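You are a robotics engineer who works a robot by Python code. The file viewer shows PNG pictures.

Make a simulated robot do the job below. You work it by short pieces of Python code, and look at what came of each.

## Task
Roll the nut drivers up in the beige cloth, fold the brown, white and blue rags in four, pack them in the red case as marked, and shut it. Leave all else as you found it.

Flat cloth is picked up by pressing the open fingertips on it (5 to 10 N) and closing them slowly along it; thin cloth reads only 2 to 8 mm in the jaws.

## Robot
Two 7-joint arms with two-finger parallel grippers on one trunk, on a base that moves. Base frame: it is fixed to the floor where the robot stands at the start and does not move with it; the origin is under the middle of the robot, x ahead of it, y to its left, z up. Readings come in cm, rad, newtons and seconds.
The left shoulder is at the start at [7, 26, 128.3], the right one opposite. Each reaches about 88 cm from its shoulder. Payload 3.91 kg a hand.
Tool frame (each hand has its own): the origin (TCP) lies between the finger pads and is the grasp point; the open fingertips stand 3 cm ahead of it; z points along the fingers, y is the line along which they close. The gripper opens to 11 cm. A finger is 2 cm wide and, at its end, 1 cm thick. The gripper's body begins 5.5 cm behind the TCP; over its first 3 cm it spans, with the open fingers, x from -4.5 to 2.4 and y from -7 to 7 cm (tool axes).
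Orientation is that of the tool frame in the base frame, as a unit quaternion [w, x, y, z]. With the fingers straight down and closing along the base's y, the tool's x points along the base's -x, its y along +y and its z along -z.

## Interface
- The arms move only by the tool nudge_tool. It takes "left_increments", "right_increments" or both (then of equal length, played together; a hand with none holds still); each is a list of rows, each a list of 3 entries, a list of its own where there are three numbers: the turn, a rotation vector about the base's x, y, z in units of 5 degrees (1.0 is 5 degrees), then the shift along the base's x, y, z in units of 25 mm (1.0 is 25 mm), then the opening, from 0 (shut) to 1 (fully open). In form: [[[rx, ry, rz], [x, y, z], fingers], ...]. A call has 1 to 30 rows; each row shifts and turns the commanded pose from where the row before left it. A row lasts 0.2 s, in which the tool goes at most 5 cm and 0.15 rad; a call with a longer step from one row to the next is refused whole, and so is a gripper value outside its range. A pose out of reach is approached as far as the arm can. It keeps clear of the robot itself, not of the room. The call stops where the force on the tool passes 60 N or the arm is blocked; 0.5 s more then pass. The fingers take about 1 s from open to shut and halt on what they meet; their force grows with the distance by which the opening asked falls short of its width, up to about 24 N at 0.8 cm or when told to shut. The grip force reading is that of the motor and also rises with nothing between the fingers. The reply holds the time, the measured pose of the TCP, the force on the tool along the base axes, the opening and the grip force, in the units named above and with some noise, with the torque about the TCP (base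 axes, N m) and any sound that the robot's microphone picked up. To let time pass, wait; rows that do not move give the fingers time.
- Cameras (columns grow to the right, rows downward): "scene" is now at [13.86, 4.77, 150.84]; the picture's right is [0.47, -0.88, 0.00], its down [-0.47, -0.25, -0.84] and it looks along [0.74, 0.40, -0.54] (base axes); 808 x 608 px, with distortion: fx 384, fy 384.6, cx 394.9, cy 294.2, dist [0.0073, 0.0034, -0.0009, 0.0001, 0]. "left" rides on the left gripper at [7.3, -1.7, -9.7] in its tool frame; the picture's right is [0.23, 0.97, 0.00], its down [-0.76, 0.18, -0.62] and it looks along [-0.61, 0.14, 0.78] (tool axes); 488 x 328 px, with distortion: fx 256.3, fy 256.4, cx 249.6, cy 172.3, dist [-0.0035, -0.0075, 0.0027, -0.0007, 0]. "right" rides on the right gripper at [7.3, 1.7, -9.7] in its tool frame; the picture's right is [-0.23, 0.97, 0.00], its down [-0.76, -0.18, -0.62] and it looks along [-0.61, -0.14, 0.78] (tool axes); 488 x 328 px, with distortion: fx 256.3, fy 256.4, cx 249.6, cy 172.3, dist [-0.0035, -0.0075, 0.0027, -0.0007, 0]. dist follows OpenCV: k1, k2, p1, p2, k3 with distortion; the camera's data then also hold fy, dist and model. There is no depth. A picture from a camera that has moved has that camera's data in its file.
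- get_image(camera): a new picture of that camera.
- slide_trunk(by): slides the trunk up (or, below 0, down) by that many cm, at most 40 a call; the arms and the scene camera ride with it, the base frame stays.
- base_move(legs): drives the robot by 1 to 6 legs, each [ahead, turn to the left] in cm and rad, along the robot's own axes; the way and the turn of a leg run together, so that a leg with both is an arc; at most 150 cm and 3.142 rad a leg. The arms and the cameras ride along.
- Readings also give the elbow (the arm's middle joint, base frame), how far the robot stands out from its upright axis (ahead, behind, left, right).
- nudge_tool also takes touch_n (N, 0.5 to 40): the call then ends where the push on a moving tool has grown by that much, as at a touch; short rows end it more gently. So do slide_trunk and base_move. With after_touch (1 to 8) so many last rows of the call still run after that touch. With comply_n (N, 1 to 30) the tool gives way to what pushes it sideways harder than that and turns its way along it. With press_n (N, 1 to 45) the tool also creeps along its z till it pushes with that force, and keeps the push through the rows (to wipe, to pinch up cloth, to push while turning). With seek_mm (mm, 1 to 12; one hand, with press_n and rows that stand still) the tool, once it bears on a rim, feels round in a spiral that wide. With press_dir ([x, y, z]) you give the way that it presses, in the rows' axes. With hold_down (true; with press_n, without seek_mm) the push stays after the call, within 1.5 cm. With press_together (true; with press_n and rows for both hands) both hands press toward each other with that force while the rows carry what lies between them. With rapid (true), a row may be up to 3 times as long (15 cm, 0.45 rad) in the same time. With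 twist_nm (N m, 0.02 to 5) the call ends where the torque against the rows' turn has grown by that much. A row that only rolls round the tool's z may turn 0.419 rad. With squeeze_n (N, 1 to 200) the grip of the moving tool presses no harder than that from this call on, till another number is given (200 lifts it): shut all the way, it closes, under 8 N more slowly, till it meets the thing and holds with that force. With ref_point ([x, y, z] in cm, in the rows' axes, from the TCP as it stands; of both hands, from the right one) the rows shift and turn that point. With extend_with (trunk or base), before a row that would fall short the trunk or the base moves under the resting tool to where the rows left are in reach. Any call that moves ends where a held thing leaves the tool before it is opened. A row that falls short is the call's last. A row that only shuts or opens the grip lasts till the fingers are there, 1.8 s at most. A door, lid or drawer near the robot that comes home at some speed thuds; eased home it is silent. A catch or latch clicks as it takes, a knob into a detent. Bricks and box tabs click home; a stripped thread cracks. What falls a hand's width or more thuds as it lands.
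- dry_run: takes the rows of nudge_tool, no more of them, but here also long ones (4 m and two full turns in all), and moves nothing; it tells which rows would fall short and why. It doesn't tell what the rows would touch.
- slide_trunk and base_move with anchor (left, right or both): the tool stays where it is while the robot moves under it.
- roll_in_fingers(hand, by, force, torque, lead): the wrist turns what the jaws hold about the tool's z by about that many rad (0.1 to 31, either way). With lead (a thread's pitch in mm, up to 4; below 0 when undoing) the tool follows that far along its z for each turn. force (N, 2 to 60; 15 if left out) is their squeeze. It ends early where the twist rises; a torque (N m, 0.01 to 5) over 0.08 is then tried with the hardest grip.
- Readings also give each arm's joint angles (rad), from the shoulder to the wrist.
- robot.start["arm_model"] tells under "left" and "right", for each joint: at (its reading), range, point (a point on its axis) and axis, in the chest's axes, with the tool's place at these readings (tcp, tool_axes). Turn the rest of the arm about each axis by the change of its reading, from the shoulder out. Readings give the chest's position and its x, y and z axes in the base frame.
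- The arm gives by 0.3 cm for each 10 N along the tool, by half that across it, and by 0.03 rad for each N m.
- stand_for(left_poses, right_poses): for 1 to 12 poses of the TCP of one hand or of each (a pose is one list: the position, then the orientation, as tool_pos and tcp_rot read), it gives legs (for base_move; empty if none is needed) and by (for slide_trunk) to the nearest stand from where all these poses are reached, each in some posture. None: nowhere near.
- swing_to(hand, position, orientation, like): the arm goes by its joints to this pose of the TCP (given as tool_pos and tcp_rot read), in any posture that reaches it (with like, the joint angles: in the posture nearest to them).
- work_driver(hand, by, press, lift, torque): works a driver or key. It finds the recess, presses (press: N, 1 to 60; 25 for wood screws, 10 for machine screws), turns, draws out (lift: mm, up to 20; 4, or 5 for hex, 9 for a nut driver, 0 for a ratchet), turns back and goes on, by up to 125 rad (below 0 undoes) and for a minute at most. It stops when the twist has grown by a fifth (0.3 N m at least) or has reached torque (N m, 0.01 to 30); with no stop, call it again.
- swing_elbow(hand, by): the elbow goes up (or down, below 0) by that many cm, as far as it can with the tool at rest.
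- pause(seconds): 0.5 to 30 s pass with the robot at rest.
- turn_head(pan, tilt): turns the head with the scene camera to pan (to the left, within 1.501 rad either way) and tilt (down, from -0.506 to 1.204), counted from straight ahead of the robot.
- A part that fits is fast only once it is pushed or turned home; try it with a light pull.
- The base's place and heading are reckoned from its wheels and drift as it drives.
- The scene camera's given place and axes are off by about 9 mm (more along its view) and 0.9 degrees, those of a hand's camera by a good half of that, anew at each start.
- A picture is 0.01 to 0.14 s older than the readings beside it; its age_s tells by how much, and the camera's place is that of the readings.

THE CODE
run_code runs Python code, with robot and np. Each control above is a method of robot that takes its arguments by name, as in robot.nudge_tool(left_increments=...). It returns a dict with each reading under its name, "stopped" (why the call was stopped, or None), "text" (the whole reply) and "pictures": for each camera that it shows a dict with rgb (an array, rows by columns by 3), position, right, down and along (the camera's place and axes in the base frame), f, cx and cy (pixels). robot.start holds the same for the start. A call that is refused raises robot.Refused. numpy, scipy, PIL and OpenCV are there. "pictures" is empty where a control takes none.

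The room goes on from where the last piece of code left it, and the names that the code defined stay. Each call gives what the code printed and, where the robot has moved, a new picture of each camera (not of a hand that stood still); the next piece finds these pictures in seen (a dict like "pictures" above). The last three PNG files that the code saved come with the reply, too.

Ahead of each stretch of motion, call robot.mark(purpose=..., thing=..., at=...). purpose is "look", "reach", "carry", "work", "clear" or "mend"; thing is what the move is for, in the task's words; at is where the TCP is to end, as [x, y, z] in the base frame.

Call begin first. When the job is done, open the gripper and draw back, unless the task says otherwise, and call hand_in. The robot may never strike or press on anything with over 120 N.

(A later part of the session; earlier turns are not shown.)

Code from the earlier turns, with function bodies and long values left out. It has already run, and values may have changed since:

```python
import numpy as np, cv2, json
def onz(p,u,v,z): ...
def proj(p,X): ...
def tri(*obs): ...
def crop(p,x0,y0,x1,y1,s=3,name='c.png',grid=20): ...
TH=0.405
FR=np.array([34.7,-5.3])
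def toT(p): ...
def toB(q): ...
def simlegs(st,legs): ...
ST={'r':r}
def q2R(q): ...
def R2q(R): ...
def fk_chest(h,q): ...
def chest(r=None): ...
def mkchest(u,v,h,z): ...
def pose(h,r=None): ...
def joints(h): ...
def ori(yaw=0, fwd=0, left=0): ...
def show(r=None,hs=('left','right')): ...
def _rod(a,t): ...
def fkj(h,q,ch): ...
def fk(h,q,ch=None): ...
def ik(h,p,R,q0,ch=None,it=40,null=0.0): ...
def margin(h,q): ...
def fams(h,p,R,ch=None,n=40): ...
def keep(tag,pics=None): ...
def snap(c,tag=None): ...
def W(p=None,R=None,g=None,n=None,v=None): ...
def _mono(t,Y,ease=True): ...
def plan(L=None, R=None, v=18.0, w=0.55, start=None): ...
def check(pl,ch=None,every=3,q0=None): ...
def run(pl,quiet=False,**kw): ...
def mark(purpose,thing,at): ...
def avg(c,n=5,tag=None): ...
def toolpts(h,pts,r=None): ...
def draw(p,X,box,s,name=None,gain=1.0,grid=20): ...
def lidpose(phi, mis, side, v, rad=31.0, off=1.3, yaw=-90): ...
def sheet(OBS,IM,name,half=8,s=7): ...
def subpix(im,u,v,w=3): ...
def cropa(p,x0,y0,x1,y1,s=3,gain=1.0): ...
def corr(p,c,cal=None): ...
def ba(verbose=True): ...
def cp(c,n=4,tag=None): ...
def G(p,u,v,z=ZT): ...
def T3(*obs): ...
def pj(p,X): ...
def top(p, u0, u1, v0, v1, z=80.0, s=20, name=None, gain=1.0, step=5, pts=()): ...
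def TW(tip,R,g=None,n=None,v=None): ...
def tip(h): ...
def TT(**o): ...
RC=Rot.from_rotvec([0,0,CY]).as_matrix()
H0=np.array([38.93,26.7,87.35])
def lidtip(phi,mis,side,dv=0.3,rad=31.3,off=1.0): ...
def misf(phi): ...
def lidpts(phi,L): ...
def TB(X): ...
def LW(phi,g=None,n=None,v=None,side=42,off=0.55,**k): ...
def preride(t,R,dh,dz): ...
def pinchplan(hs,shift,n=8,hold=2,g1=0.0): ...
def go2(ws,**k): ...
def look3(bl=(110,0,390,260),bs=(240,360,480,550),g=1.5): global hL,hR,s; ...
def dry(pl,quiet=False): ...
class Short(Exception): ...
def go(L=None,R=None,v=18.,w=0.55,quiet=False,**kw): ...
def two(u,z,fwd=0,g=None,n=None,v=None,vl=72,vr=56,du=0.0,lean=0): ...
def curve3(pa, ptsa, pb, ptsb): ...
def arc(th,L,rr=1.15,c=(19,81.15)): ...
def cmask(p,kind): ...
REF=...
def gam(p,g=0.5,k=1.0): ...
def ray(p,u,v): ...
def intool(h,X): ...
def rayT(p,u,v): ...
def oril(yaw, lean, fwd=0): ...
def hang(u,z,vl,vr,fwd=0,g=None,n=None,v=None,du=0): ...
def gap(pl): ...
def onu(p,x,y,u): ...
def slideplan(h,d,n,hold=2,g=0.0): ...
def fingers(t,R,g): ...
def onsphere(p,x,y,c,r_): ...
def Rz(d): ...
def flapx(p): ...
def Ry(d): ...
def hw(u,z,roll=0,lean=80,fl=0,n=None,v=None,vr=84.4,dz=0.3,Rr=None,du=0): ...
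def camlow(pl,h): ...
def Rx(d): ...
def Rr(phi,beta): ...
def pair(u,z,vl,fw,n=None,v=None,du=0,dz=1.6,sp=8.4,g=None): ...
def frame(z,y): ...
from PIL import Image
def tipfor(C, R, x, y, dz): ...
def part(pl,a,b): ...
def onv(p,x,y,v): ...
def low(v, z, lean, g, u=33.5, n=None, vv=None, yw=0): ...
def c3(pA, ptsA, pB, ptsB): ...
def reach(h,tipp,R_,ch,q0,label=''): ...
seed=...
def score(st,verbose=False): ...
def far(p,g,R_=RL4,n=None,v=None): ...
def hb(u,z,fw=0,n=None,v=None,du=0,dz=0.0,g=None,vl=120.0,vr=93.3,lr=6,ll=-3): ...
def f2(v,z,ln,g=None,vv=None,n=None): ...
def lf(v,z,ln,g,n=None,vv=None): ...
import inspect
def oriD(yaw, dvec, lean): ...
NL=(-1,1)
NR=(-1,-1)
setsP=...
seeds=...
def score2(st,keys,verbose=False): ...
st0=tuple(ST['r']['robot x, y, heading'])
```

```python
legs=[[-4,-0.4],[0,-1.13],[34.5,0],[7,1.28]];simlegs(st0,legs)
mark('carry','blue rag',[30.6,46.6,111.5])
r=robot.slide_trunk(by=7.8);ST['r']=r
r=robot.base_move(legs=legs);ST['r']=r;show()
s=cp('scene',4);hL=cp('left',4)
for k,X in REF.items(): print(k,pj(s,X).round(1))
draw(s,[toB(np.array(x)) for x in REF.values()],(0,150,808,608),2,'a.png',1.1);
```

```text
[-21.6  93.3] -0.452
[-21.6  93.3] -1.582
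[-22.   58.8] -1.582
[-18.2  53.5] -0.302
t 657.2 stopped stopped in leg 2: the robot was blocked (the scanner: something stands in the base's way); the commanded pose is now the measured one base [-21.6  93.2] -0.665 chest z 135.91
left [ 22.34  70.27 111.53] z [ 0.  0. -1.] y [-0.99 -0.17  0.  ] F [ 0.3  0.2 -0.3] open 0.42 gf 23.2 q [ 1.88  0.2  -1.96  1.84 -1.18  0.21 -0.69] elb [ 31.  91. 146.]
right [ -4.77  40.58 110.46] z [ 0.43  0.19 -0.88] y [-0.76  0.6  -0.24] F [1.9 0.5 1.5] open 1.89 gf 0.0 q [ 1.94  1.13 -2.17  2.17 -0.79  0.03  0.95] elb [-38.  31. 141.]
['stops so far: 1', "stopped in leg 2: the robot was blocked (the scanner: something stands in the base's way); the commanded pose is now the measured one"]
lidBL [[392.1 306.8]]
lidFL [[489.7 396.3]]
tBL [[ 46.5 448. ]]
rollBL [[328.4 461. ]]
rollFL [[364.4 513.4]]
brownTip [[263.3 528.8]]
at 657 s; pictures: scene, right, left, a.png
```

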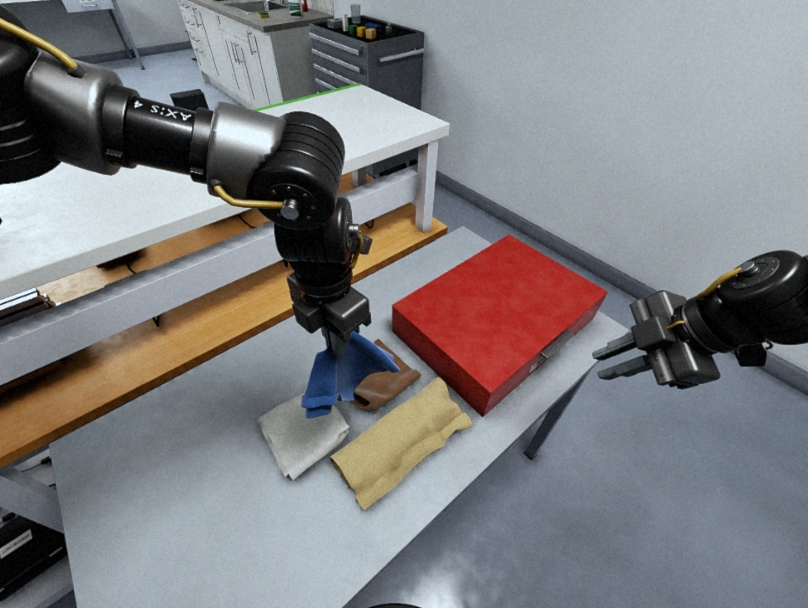

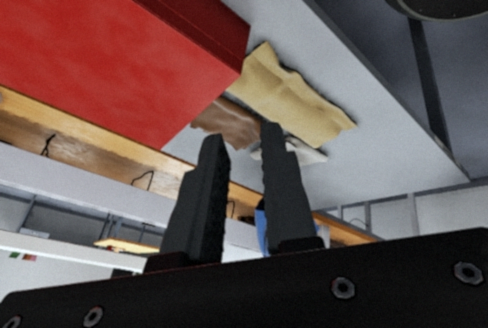

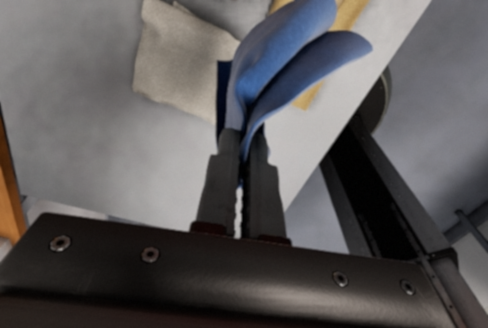

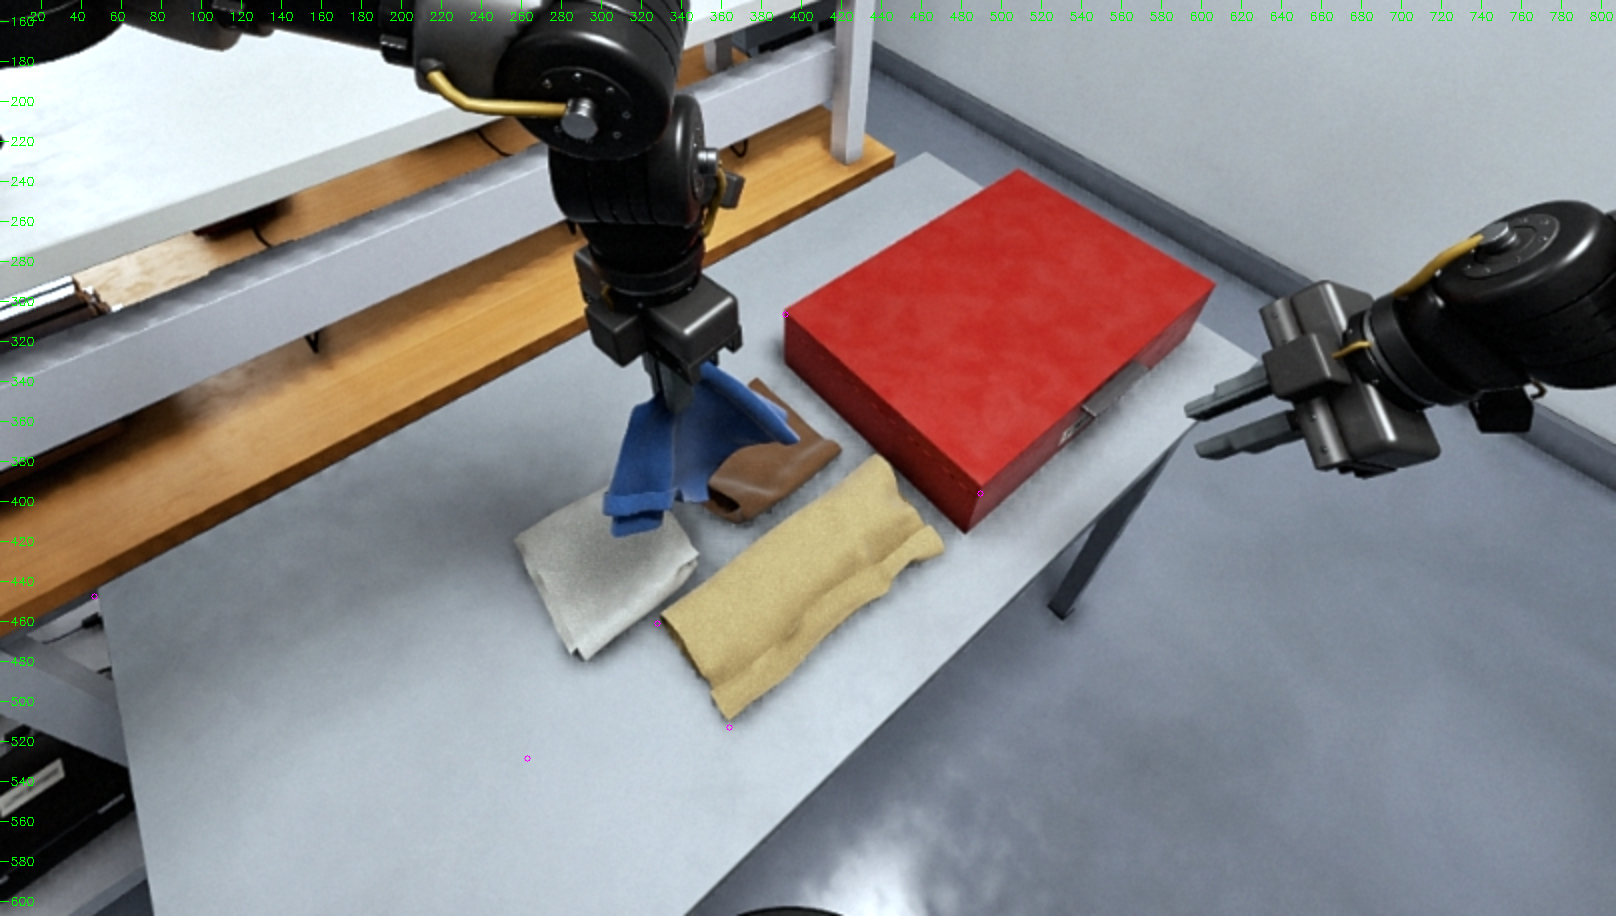

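```python
mark('look','floor beside the base',tip('left').tolist())
print(r['text'])
r=robot.turn_head(pan=1.5,tilt=1.15);ST['r']=r
s1=cp('scene',2)
top(s1,-90,60,50,200,0.0,6,'a.png',1.3,step=10);
```

```text
time: 657.2
left_tool_pos: [27.54, 68.09, 111.53]
left_tcp_rot: [0.0, 0.879, -0.476, 0.0]
left_contact_force: [0.2, 0.3, -0.3]
left_torque: [-0.03, 0.03, 0.03]
left_opening: 0.42
left_finger_force: 23.2
left_joint angles: [1.878, 0.197, -1.96, 1.836, -1.178, 0.206, -0.686]
left_elbow: [27.9, 90.5, 146.2]
right_tool_pos: [14.33, 30.12, 110.46]
right_tcp_rot: [0.238, -0.612, 0.754, 0.034]
right_contact_force: [1.6, 1.2, 1.5]
right_torque: [-0.22, 0.28, 0.02]
right_opening: 1.89
right_finger_force: 0.0
right_joint angles: [1.944, 1.127, -2.168, 2.173, -0.787, 0.03, 0.949]
right_elbow: [-12.7, 8.4, 141.1]
trunk travel left (down, up): [-86.9, 7.1]
robot x, y, heading: [-21.83, 71.87, -0.26]
stands out: [58.0, 28.0, 37.0, 67.0]
chest position: [-21.72, 71.91, 135.91]
chest axes: [[0.967, -0.2549, -0.0002], [0.2549, 0.967, 0.0001], [0.0002, -0.0002, 1.0]]
head pan, tilt: [-0.002, 0.801]
stops so far: 1
stopped in leg 2: the robot was blocked (the scanner: something stands in the base's way); the commanded pose is now the measured one
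at 659 s; pictures: scene, a.png
```

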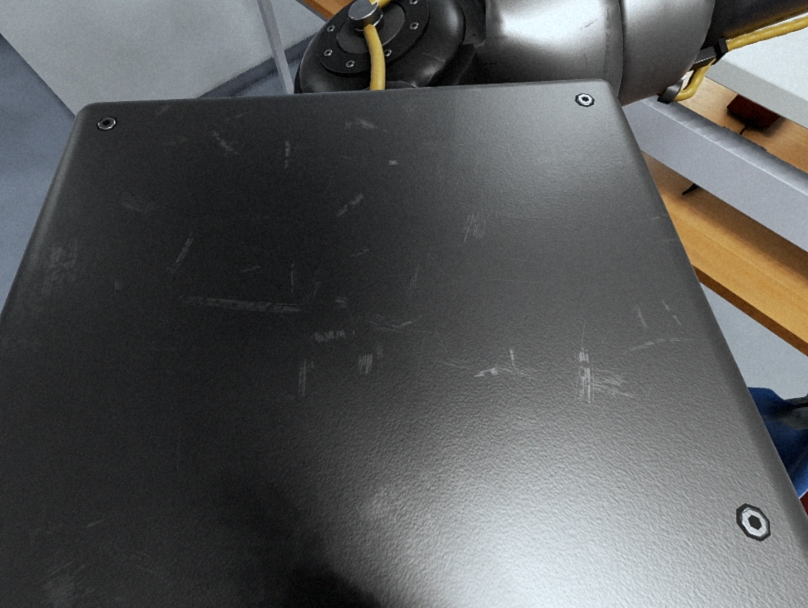

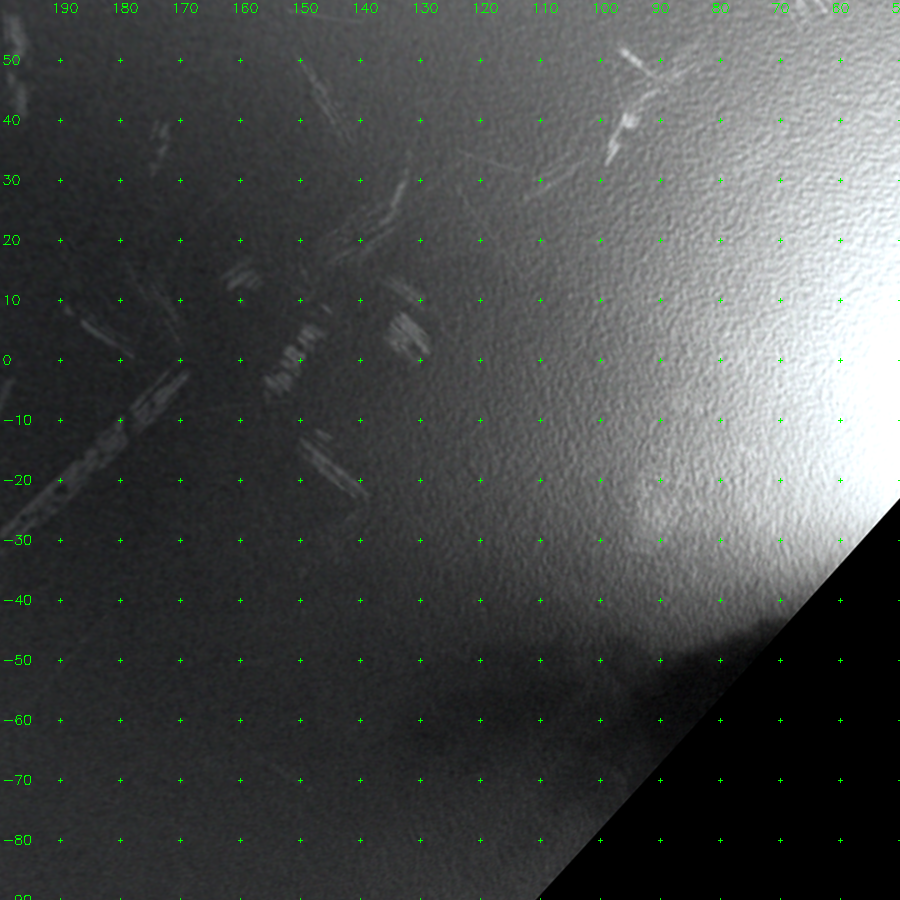

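```python
r=robot.turn_head(pan=0.0,tilt=0.8);ST['r']=r
hR=cp('right',4);hL=cp('left',4)
draw(hR,[],(244,0,488,240),6,'a.png',1.8);draw(hL,[],(280,0,488,300),5,'b.png',2.2)
print(hR['position'],toT(hR['position']),toT(hL['position']))
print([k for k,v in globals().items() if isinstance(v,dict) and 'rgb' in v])
```

```text
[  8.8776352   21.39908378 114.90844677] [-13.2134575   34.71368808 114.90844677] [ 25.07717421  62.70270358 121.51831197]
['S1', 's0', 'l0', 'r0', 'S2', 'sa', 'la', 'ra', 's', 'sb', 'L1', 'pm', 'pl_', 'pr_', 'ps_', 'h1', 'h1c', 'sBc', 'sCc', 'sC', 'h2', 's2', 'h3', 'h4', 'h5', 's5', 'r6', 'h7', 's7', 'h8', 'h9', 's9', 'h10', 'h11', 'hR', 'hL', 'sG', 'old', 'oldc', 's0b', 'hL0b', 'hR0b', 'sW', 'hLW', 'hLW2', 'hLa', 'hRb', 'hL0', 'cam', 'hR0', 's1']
at 661 s; pictures: scene, a.png, b.png
```

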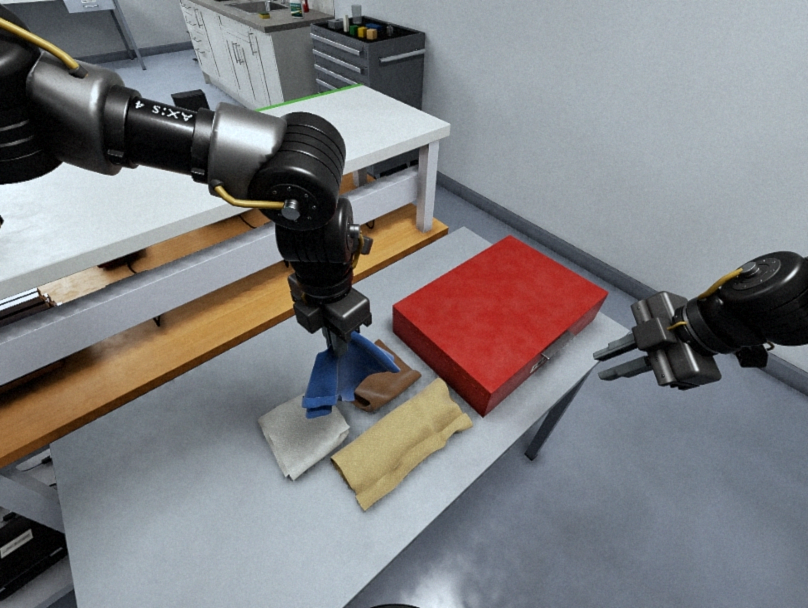

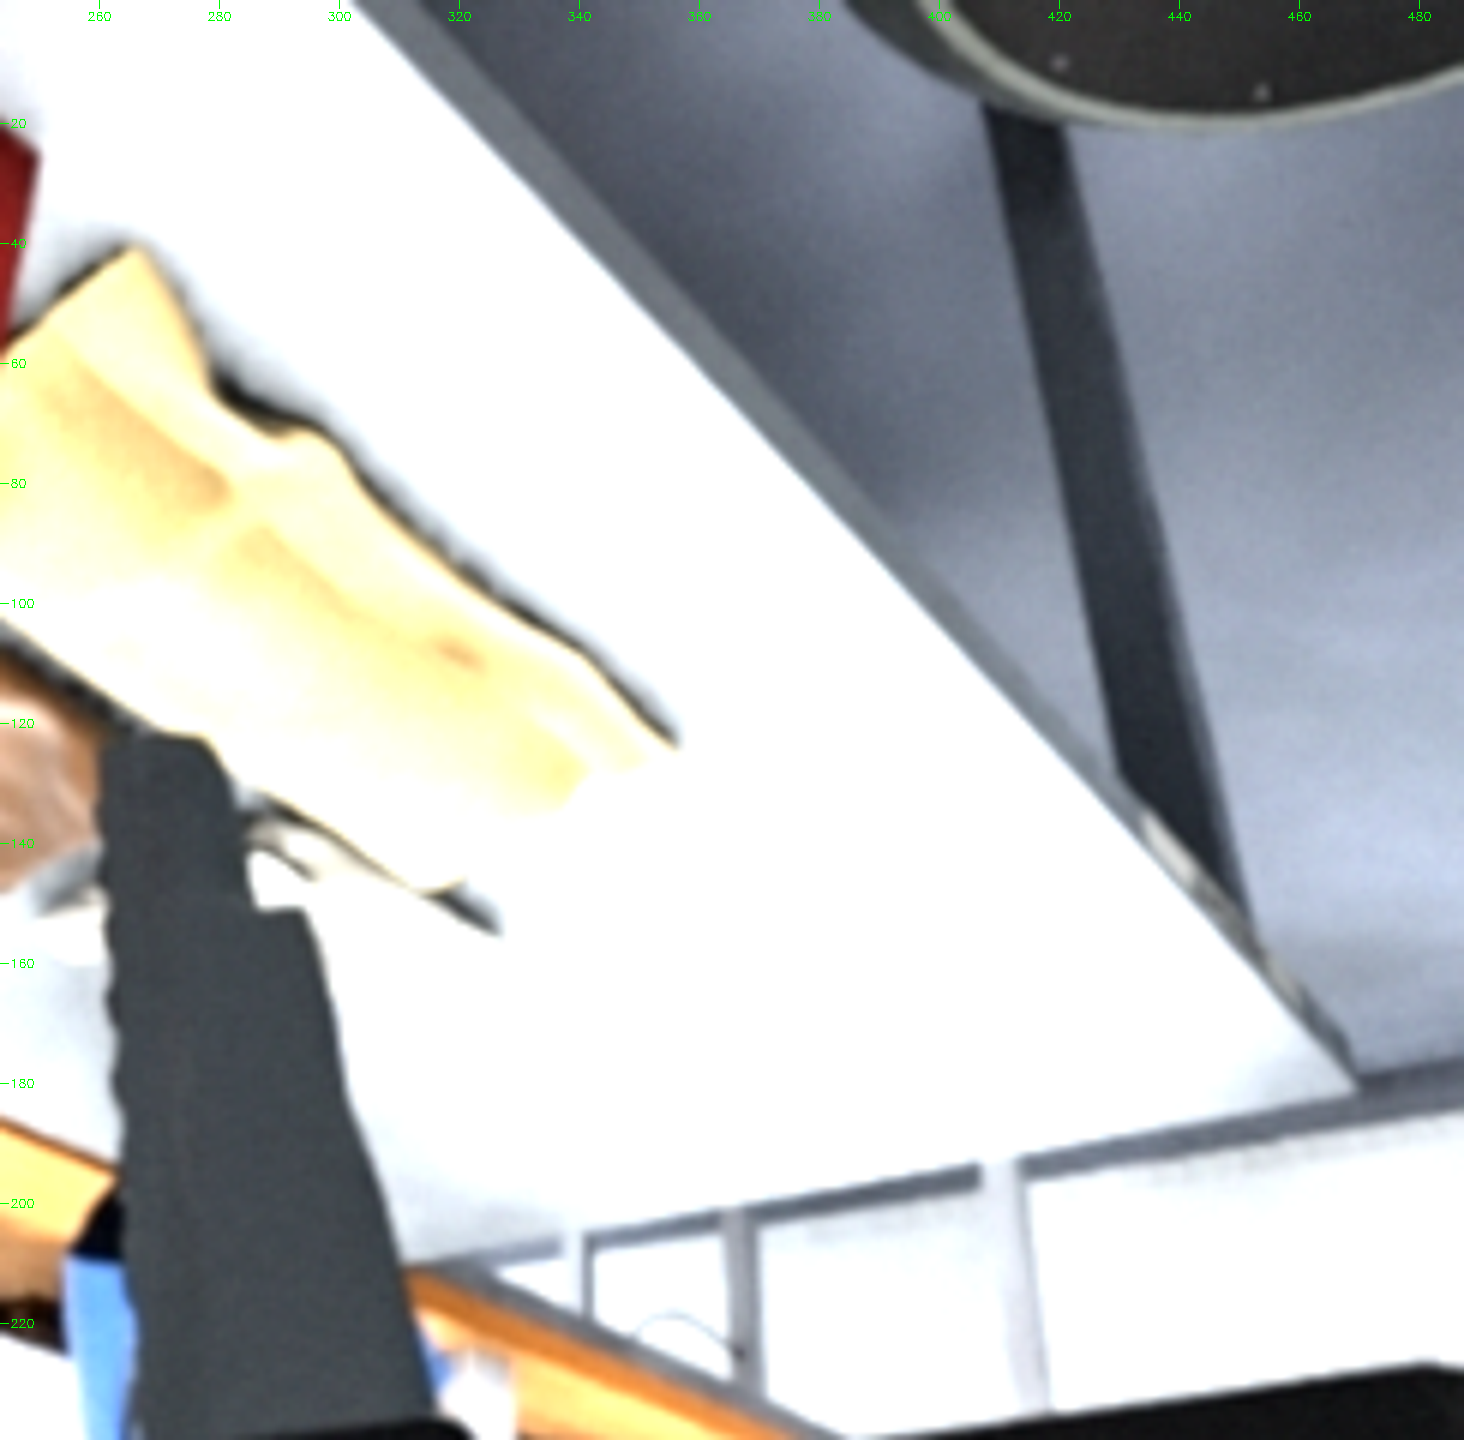

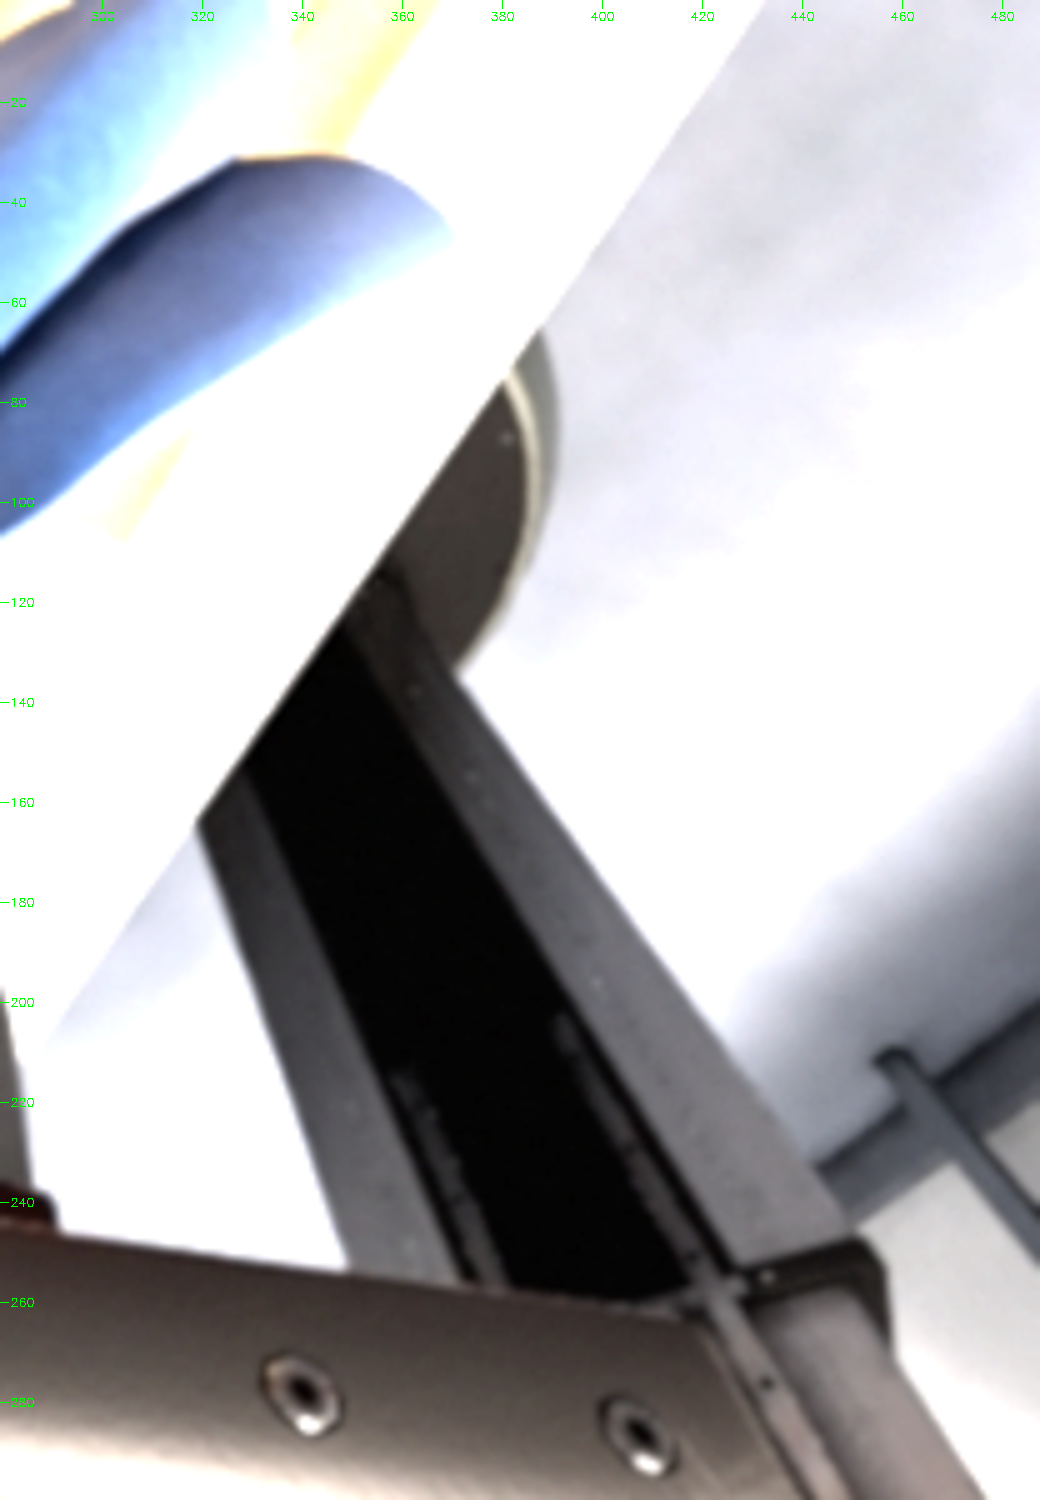

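```python
st0=tuple(ST['r']['robot x, y, heading'])
legs=[[-10,-0.2],[0,-0.57],[43,0],[7,1.135]];simlegs(st0,legs)
mark('mend','drive round the table leg',[30.6,46.6,111.5])
r=robot.base_move(legs=legs[:2]);ST['r']=r;show(hs=())
if not r['stopped']:
    mark('carry','blue rag',[30.6,46.6,111.5])
    r=robot.base_move(legs=legs[2:]);ST['r']=r;show()
s=cp('scene',4);hL=cp('left',4)
for k,X in REF.items(): print(k,pj(s,X).round(1))
draw(s,[toB(np.array(x)) for x in REF.values()],(0,150,808,608),2,'a.png',1.1);
```

```text
[-28.8 100.1] -0.865
[-28.8 100.1] -1.435
[-22.9  57.5] -1.435
[-18.6  52.5] -0.3
t 664.5 stopped None base [-28.8  99.8] -1.443 chest z 135.91
['stops so far: 1']
t 670.5 stopped None base [-18.2  50.5] -0.326 chest z 135.91
left [ 30.72  43.42 111.46] z [-0. -0. -1.] y [-0.87 -0.49  0.  ] F [ 0.5  0.2 -0.2] open 0.4 gf 24.3 q [ 1.88  0.2  -1.96  1.83 -1.18  0.21 -0.68] elb [ 33.  66. 146.]
right [ 14.95   6.4  110.5 ] z [ 0.34  0.32 -0.89] y [-0.92  0.31 -0.24] F [1.9 0.9 1. ] open 1.89 gf 0.0 q [ 1.94  1.13 -2.16  2.17 -0.79  0.03  0.95] elb [-14. -13. 141.]
['stops so far: 1']
lidBL [[316.6 384.4]]
lidFL [[357.7 555.9]]
tBL [[-44.7 430.9]]
rollBL [[165.8 554.2]]
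rollFL [[163.1 644.6]]
brownTip [[ 57.9 614.6]]
at 671 s; pictures: scene, right, left, a.png
```

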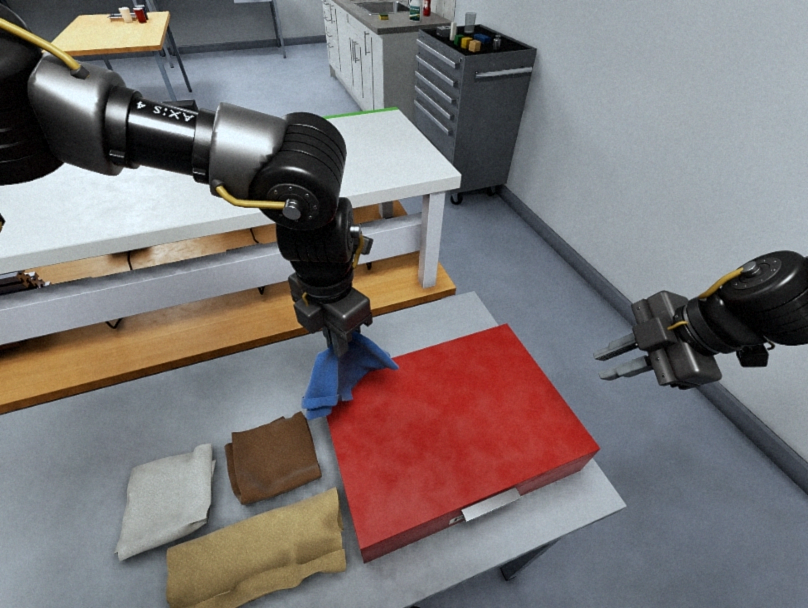

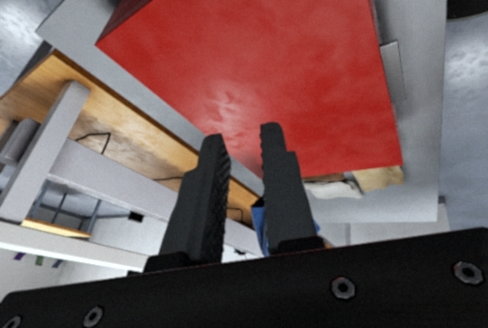

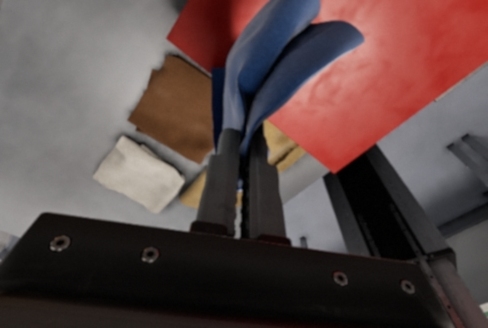

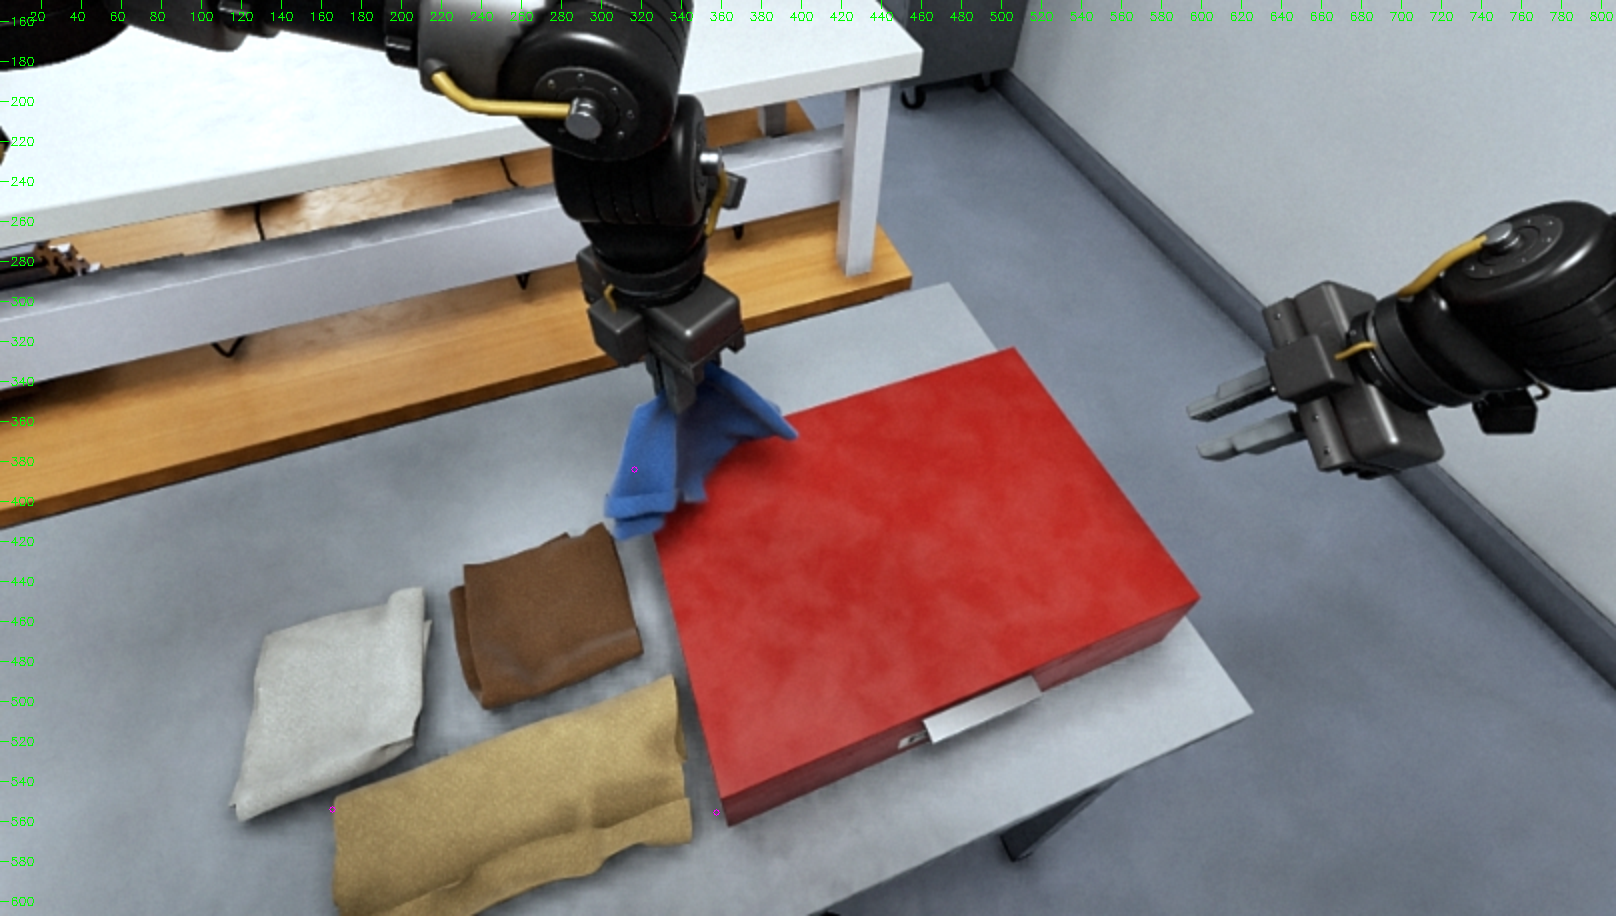

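```python
hR=cp('right',4)
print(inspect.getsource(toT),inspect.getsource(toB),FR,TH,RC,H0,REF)
a=[draw(s,[],(340,525,380,570),14,None,1.2,10),draw(s,[],(580,425,620,470),14,None,1.2,10),draw(s,[],(487,305,527,350),14,None,1.2,10)]
b=draw(s,[],(435,470,555,530),14,None,1.2,10)
Image.fromarray(np.vstack([np.hstack(a),b])).save('a.png')
draw(hR,[],(0,0,488,260),4,'b.png',1.1);draw(hL,[],(60,0,488,240),4,'c.png',1.3);
```

```text
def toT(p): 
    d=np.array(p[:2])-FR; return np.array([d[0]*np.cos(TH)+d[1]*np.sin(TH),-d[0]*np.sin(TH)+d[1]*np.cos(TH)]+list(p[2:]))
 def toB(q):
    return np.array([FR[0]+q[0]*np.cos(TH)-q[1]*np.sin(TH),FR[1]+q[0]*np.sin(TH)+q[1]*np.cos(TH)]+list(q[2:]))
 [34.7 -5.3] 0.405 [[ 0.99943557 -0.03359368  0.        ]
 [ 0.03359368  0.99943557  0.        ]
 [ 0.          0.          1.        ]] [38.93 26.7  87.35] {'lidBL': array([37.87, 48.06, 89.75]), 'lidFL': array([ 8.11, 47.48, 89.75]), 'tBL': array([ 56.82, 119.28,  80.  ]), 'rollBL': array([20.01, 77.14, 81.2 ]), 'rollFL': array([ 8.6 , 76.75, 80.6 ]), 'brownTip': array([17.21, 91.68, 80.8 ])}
at 673 s; pictures: a.png, b.png, c.png
```

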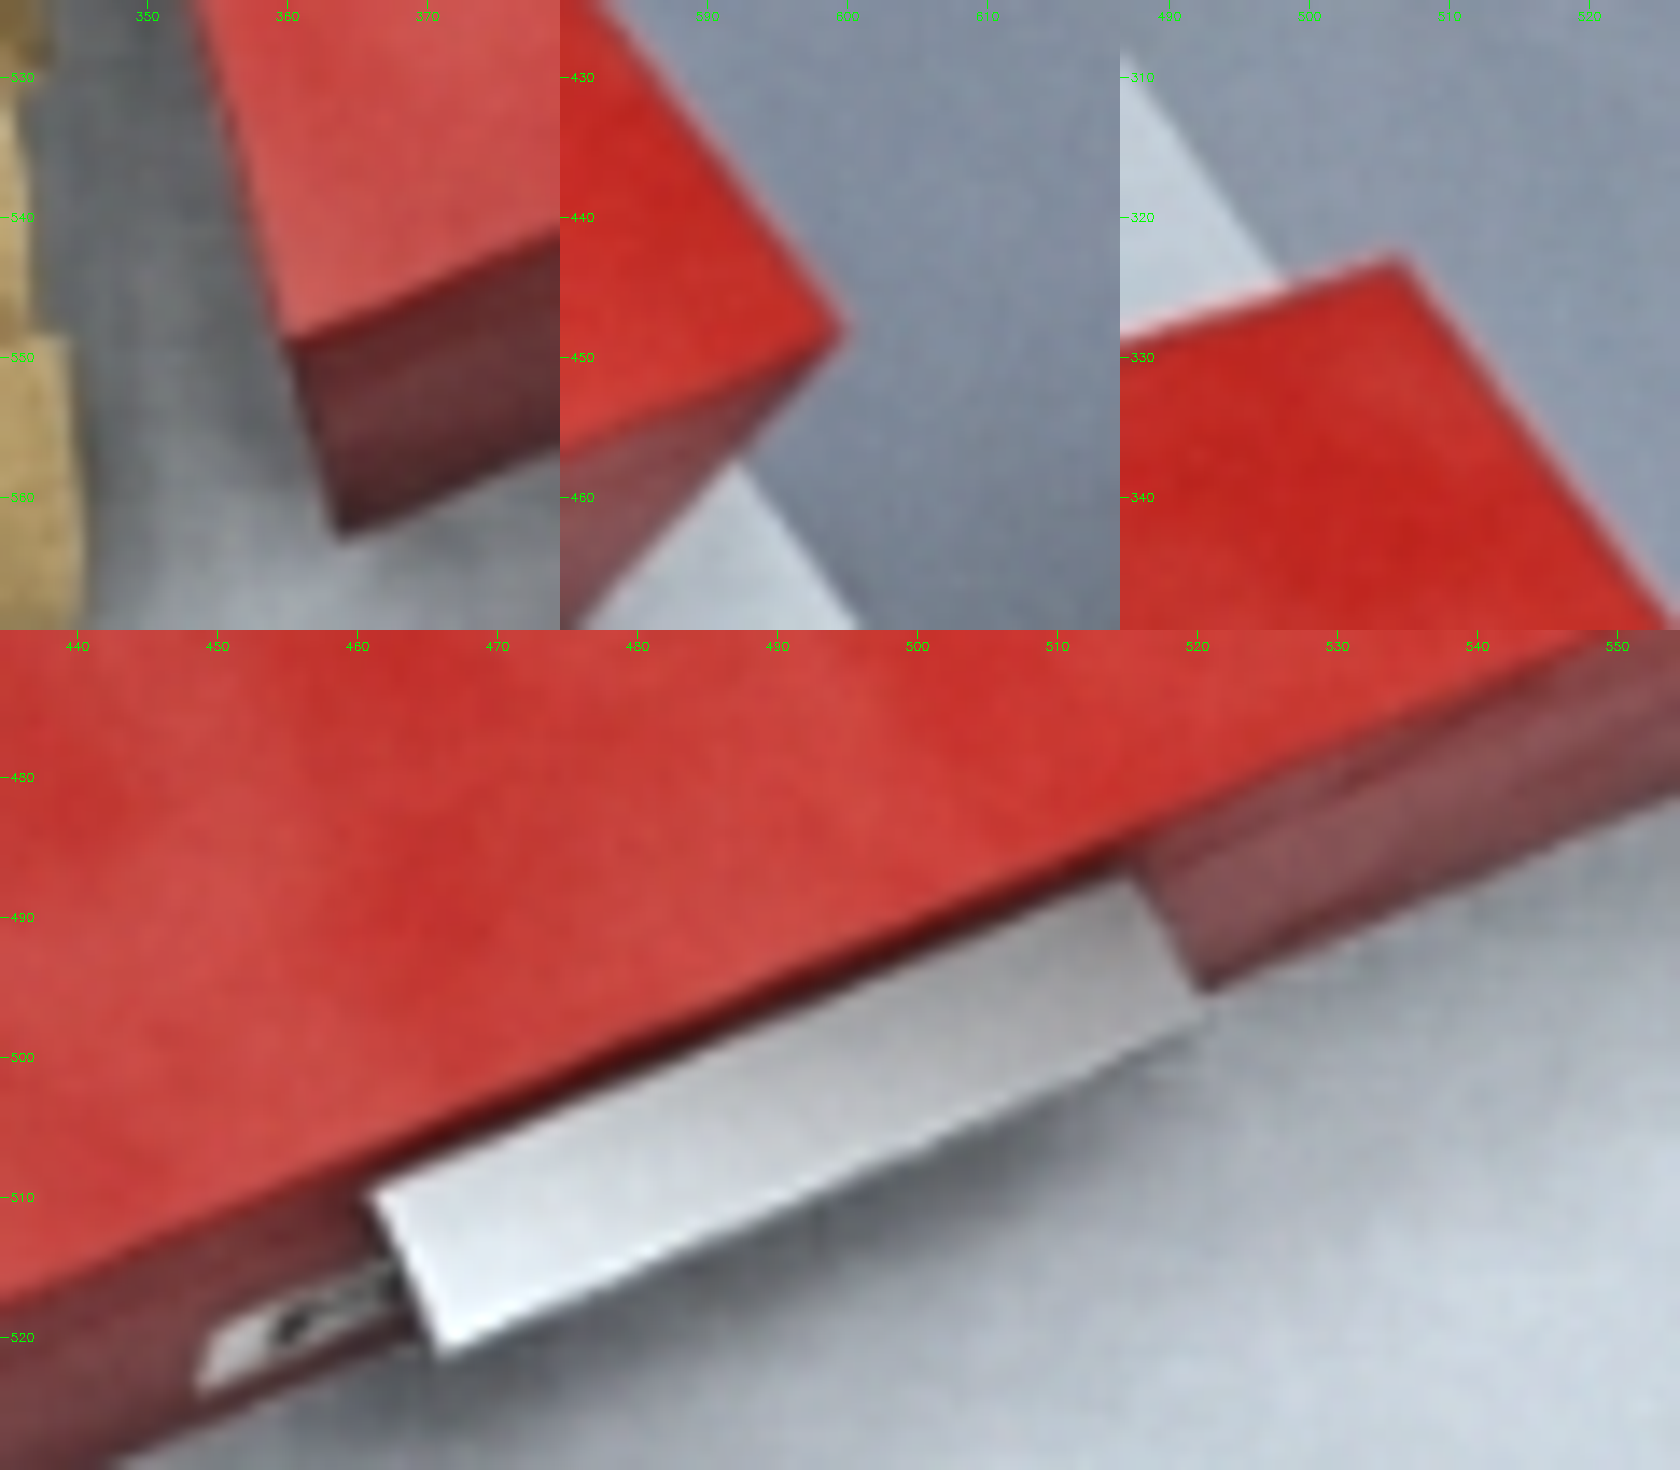

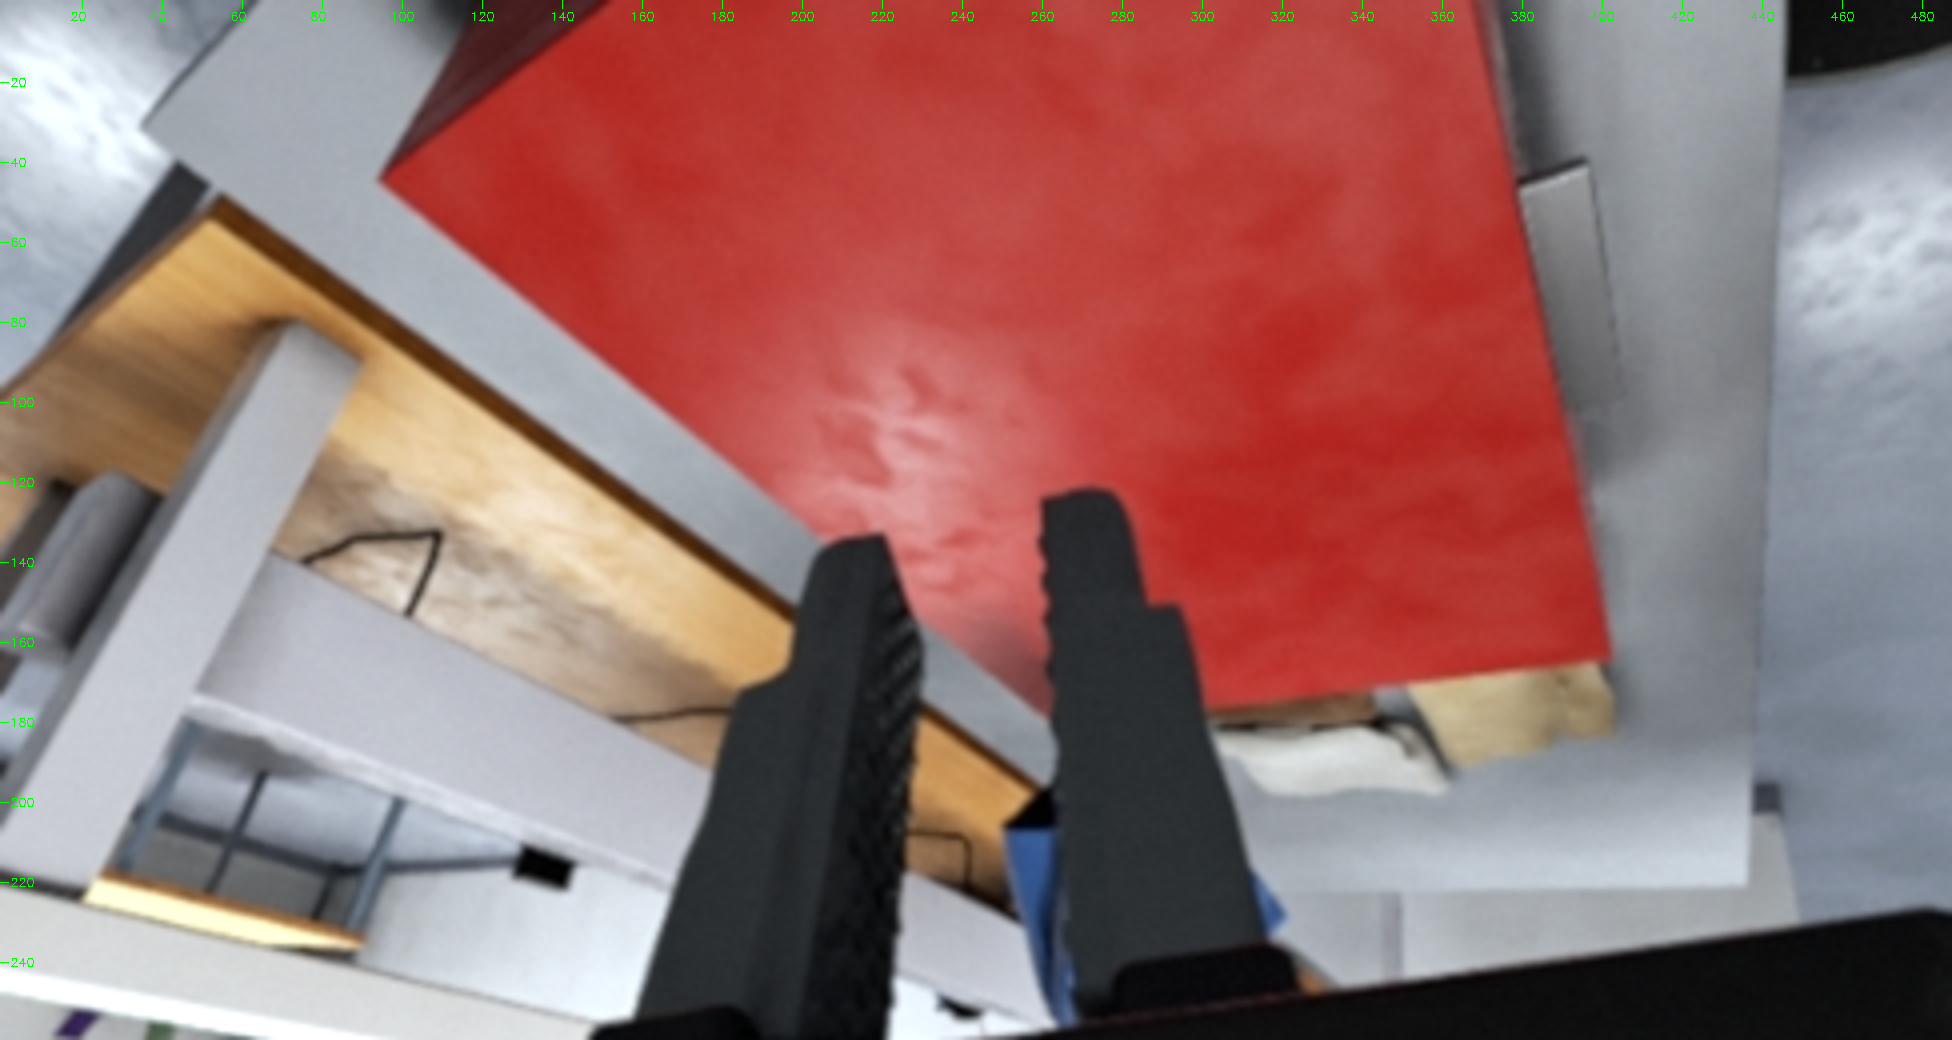

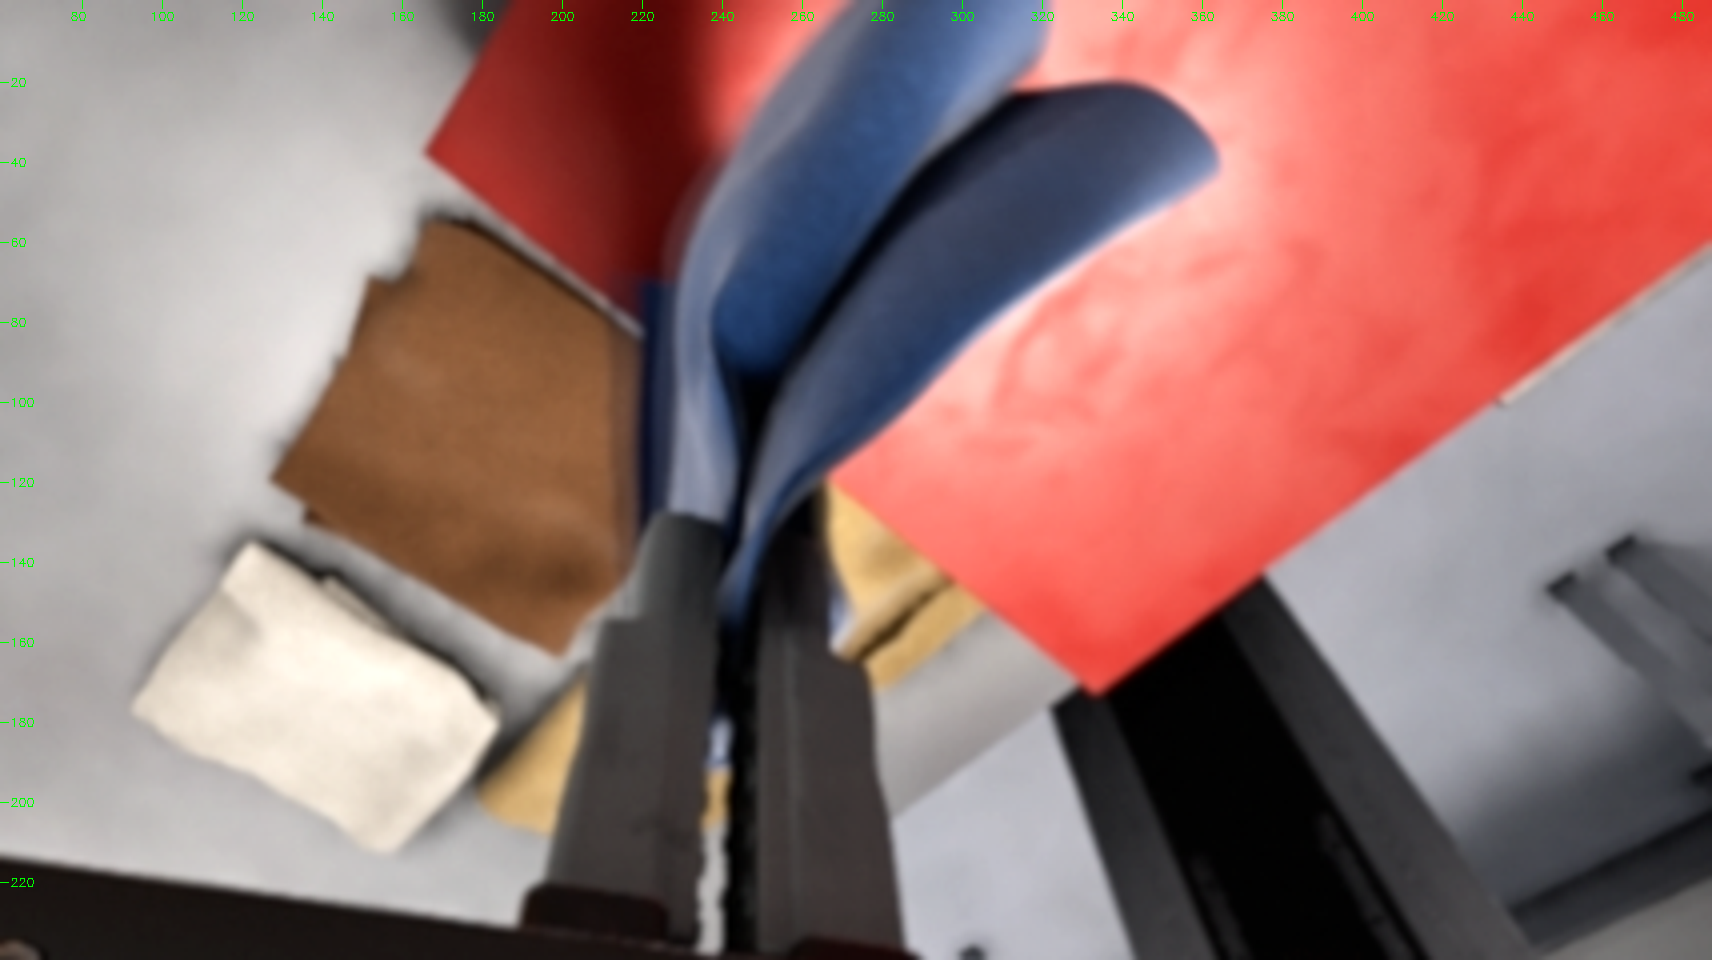

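```python
zl=89.75
print('FL',G(s,360.2,549.3,zl),G(hR,402.3,164,zl),G(hL,333.7,173.8,zl),T3((s,360.2,549.3),(hR,402.3,164),(hL,333.7,173.8)))
print('FR',G(s,600,448.2,zl))
print('BR',G(s,506.3,322.6,zl),G(hR,94.3,44.6,zl),T3((s,506.3,322.6),(hR,94.3,44.6)))
print('BL',G(hL,165.5,37.5,zl))
print('lip R tip',T3((s,520.8,496.8),(hR,396.3,40.5)),'lip L tip',T3((s,466,521.6),(hR,404.3,99),(hL,435.5,100.5)))
print('lip R root',T3((s,515.3,486.6),(hR,379.5,46.5)))
print('FL bottom',G(s,363.8,563.3,80))
print('model lip',lidpts(0,[(32.5,1.0,-4.7),(32.5,1.0,5.3),(30.3,1.0,0.3),(30.3,2.4,21),(30.3,2.4,-21),(0.3,2.4,21),(0.3,2.4,-21)]).round(2))
```

```text
FL [ 8.77 46.94 89.75] [ 8.91 47.05 89.75] [ 8.86 46.95 89.75] (array([ 8.85, 46.95, 89.76]), [0.08, 0.07, 0.02])
FR [10.04  3.98 89.75]
BR [40.11  4.86 89.75] [40.05  5.16 89.75] (array([39.86,  5.07, 90.  ]), [0.08, 0.08])
BL [38.83 47.88 89.75]
lip R tip (array([ 7.85, 20.52, 88.37]), [0.03, 0.03]) lip L tip (array([ 7.61, 30.41, 88.2 ]), [0.19, 0.19, 0.23])
lip R root (array([ 9.5 , 20.56, 88.41]), [0.05, 0.05])
FL bottom [ 8.76 46.98 80.  ]
model lip [[ 6.61 20.91 88.35]
 [ 6.27 30.91 88.35]
 [ 8.64 25.98 88.35]
 [ 7.94 46.67 89.75]
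 [ 9.35  4.69 89.75]
 [37.92 47.68 89.75]
 [39.34  5.7  89.75]]
at 673 s; pictures: none, as the robot has not moved
```

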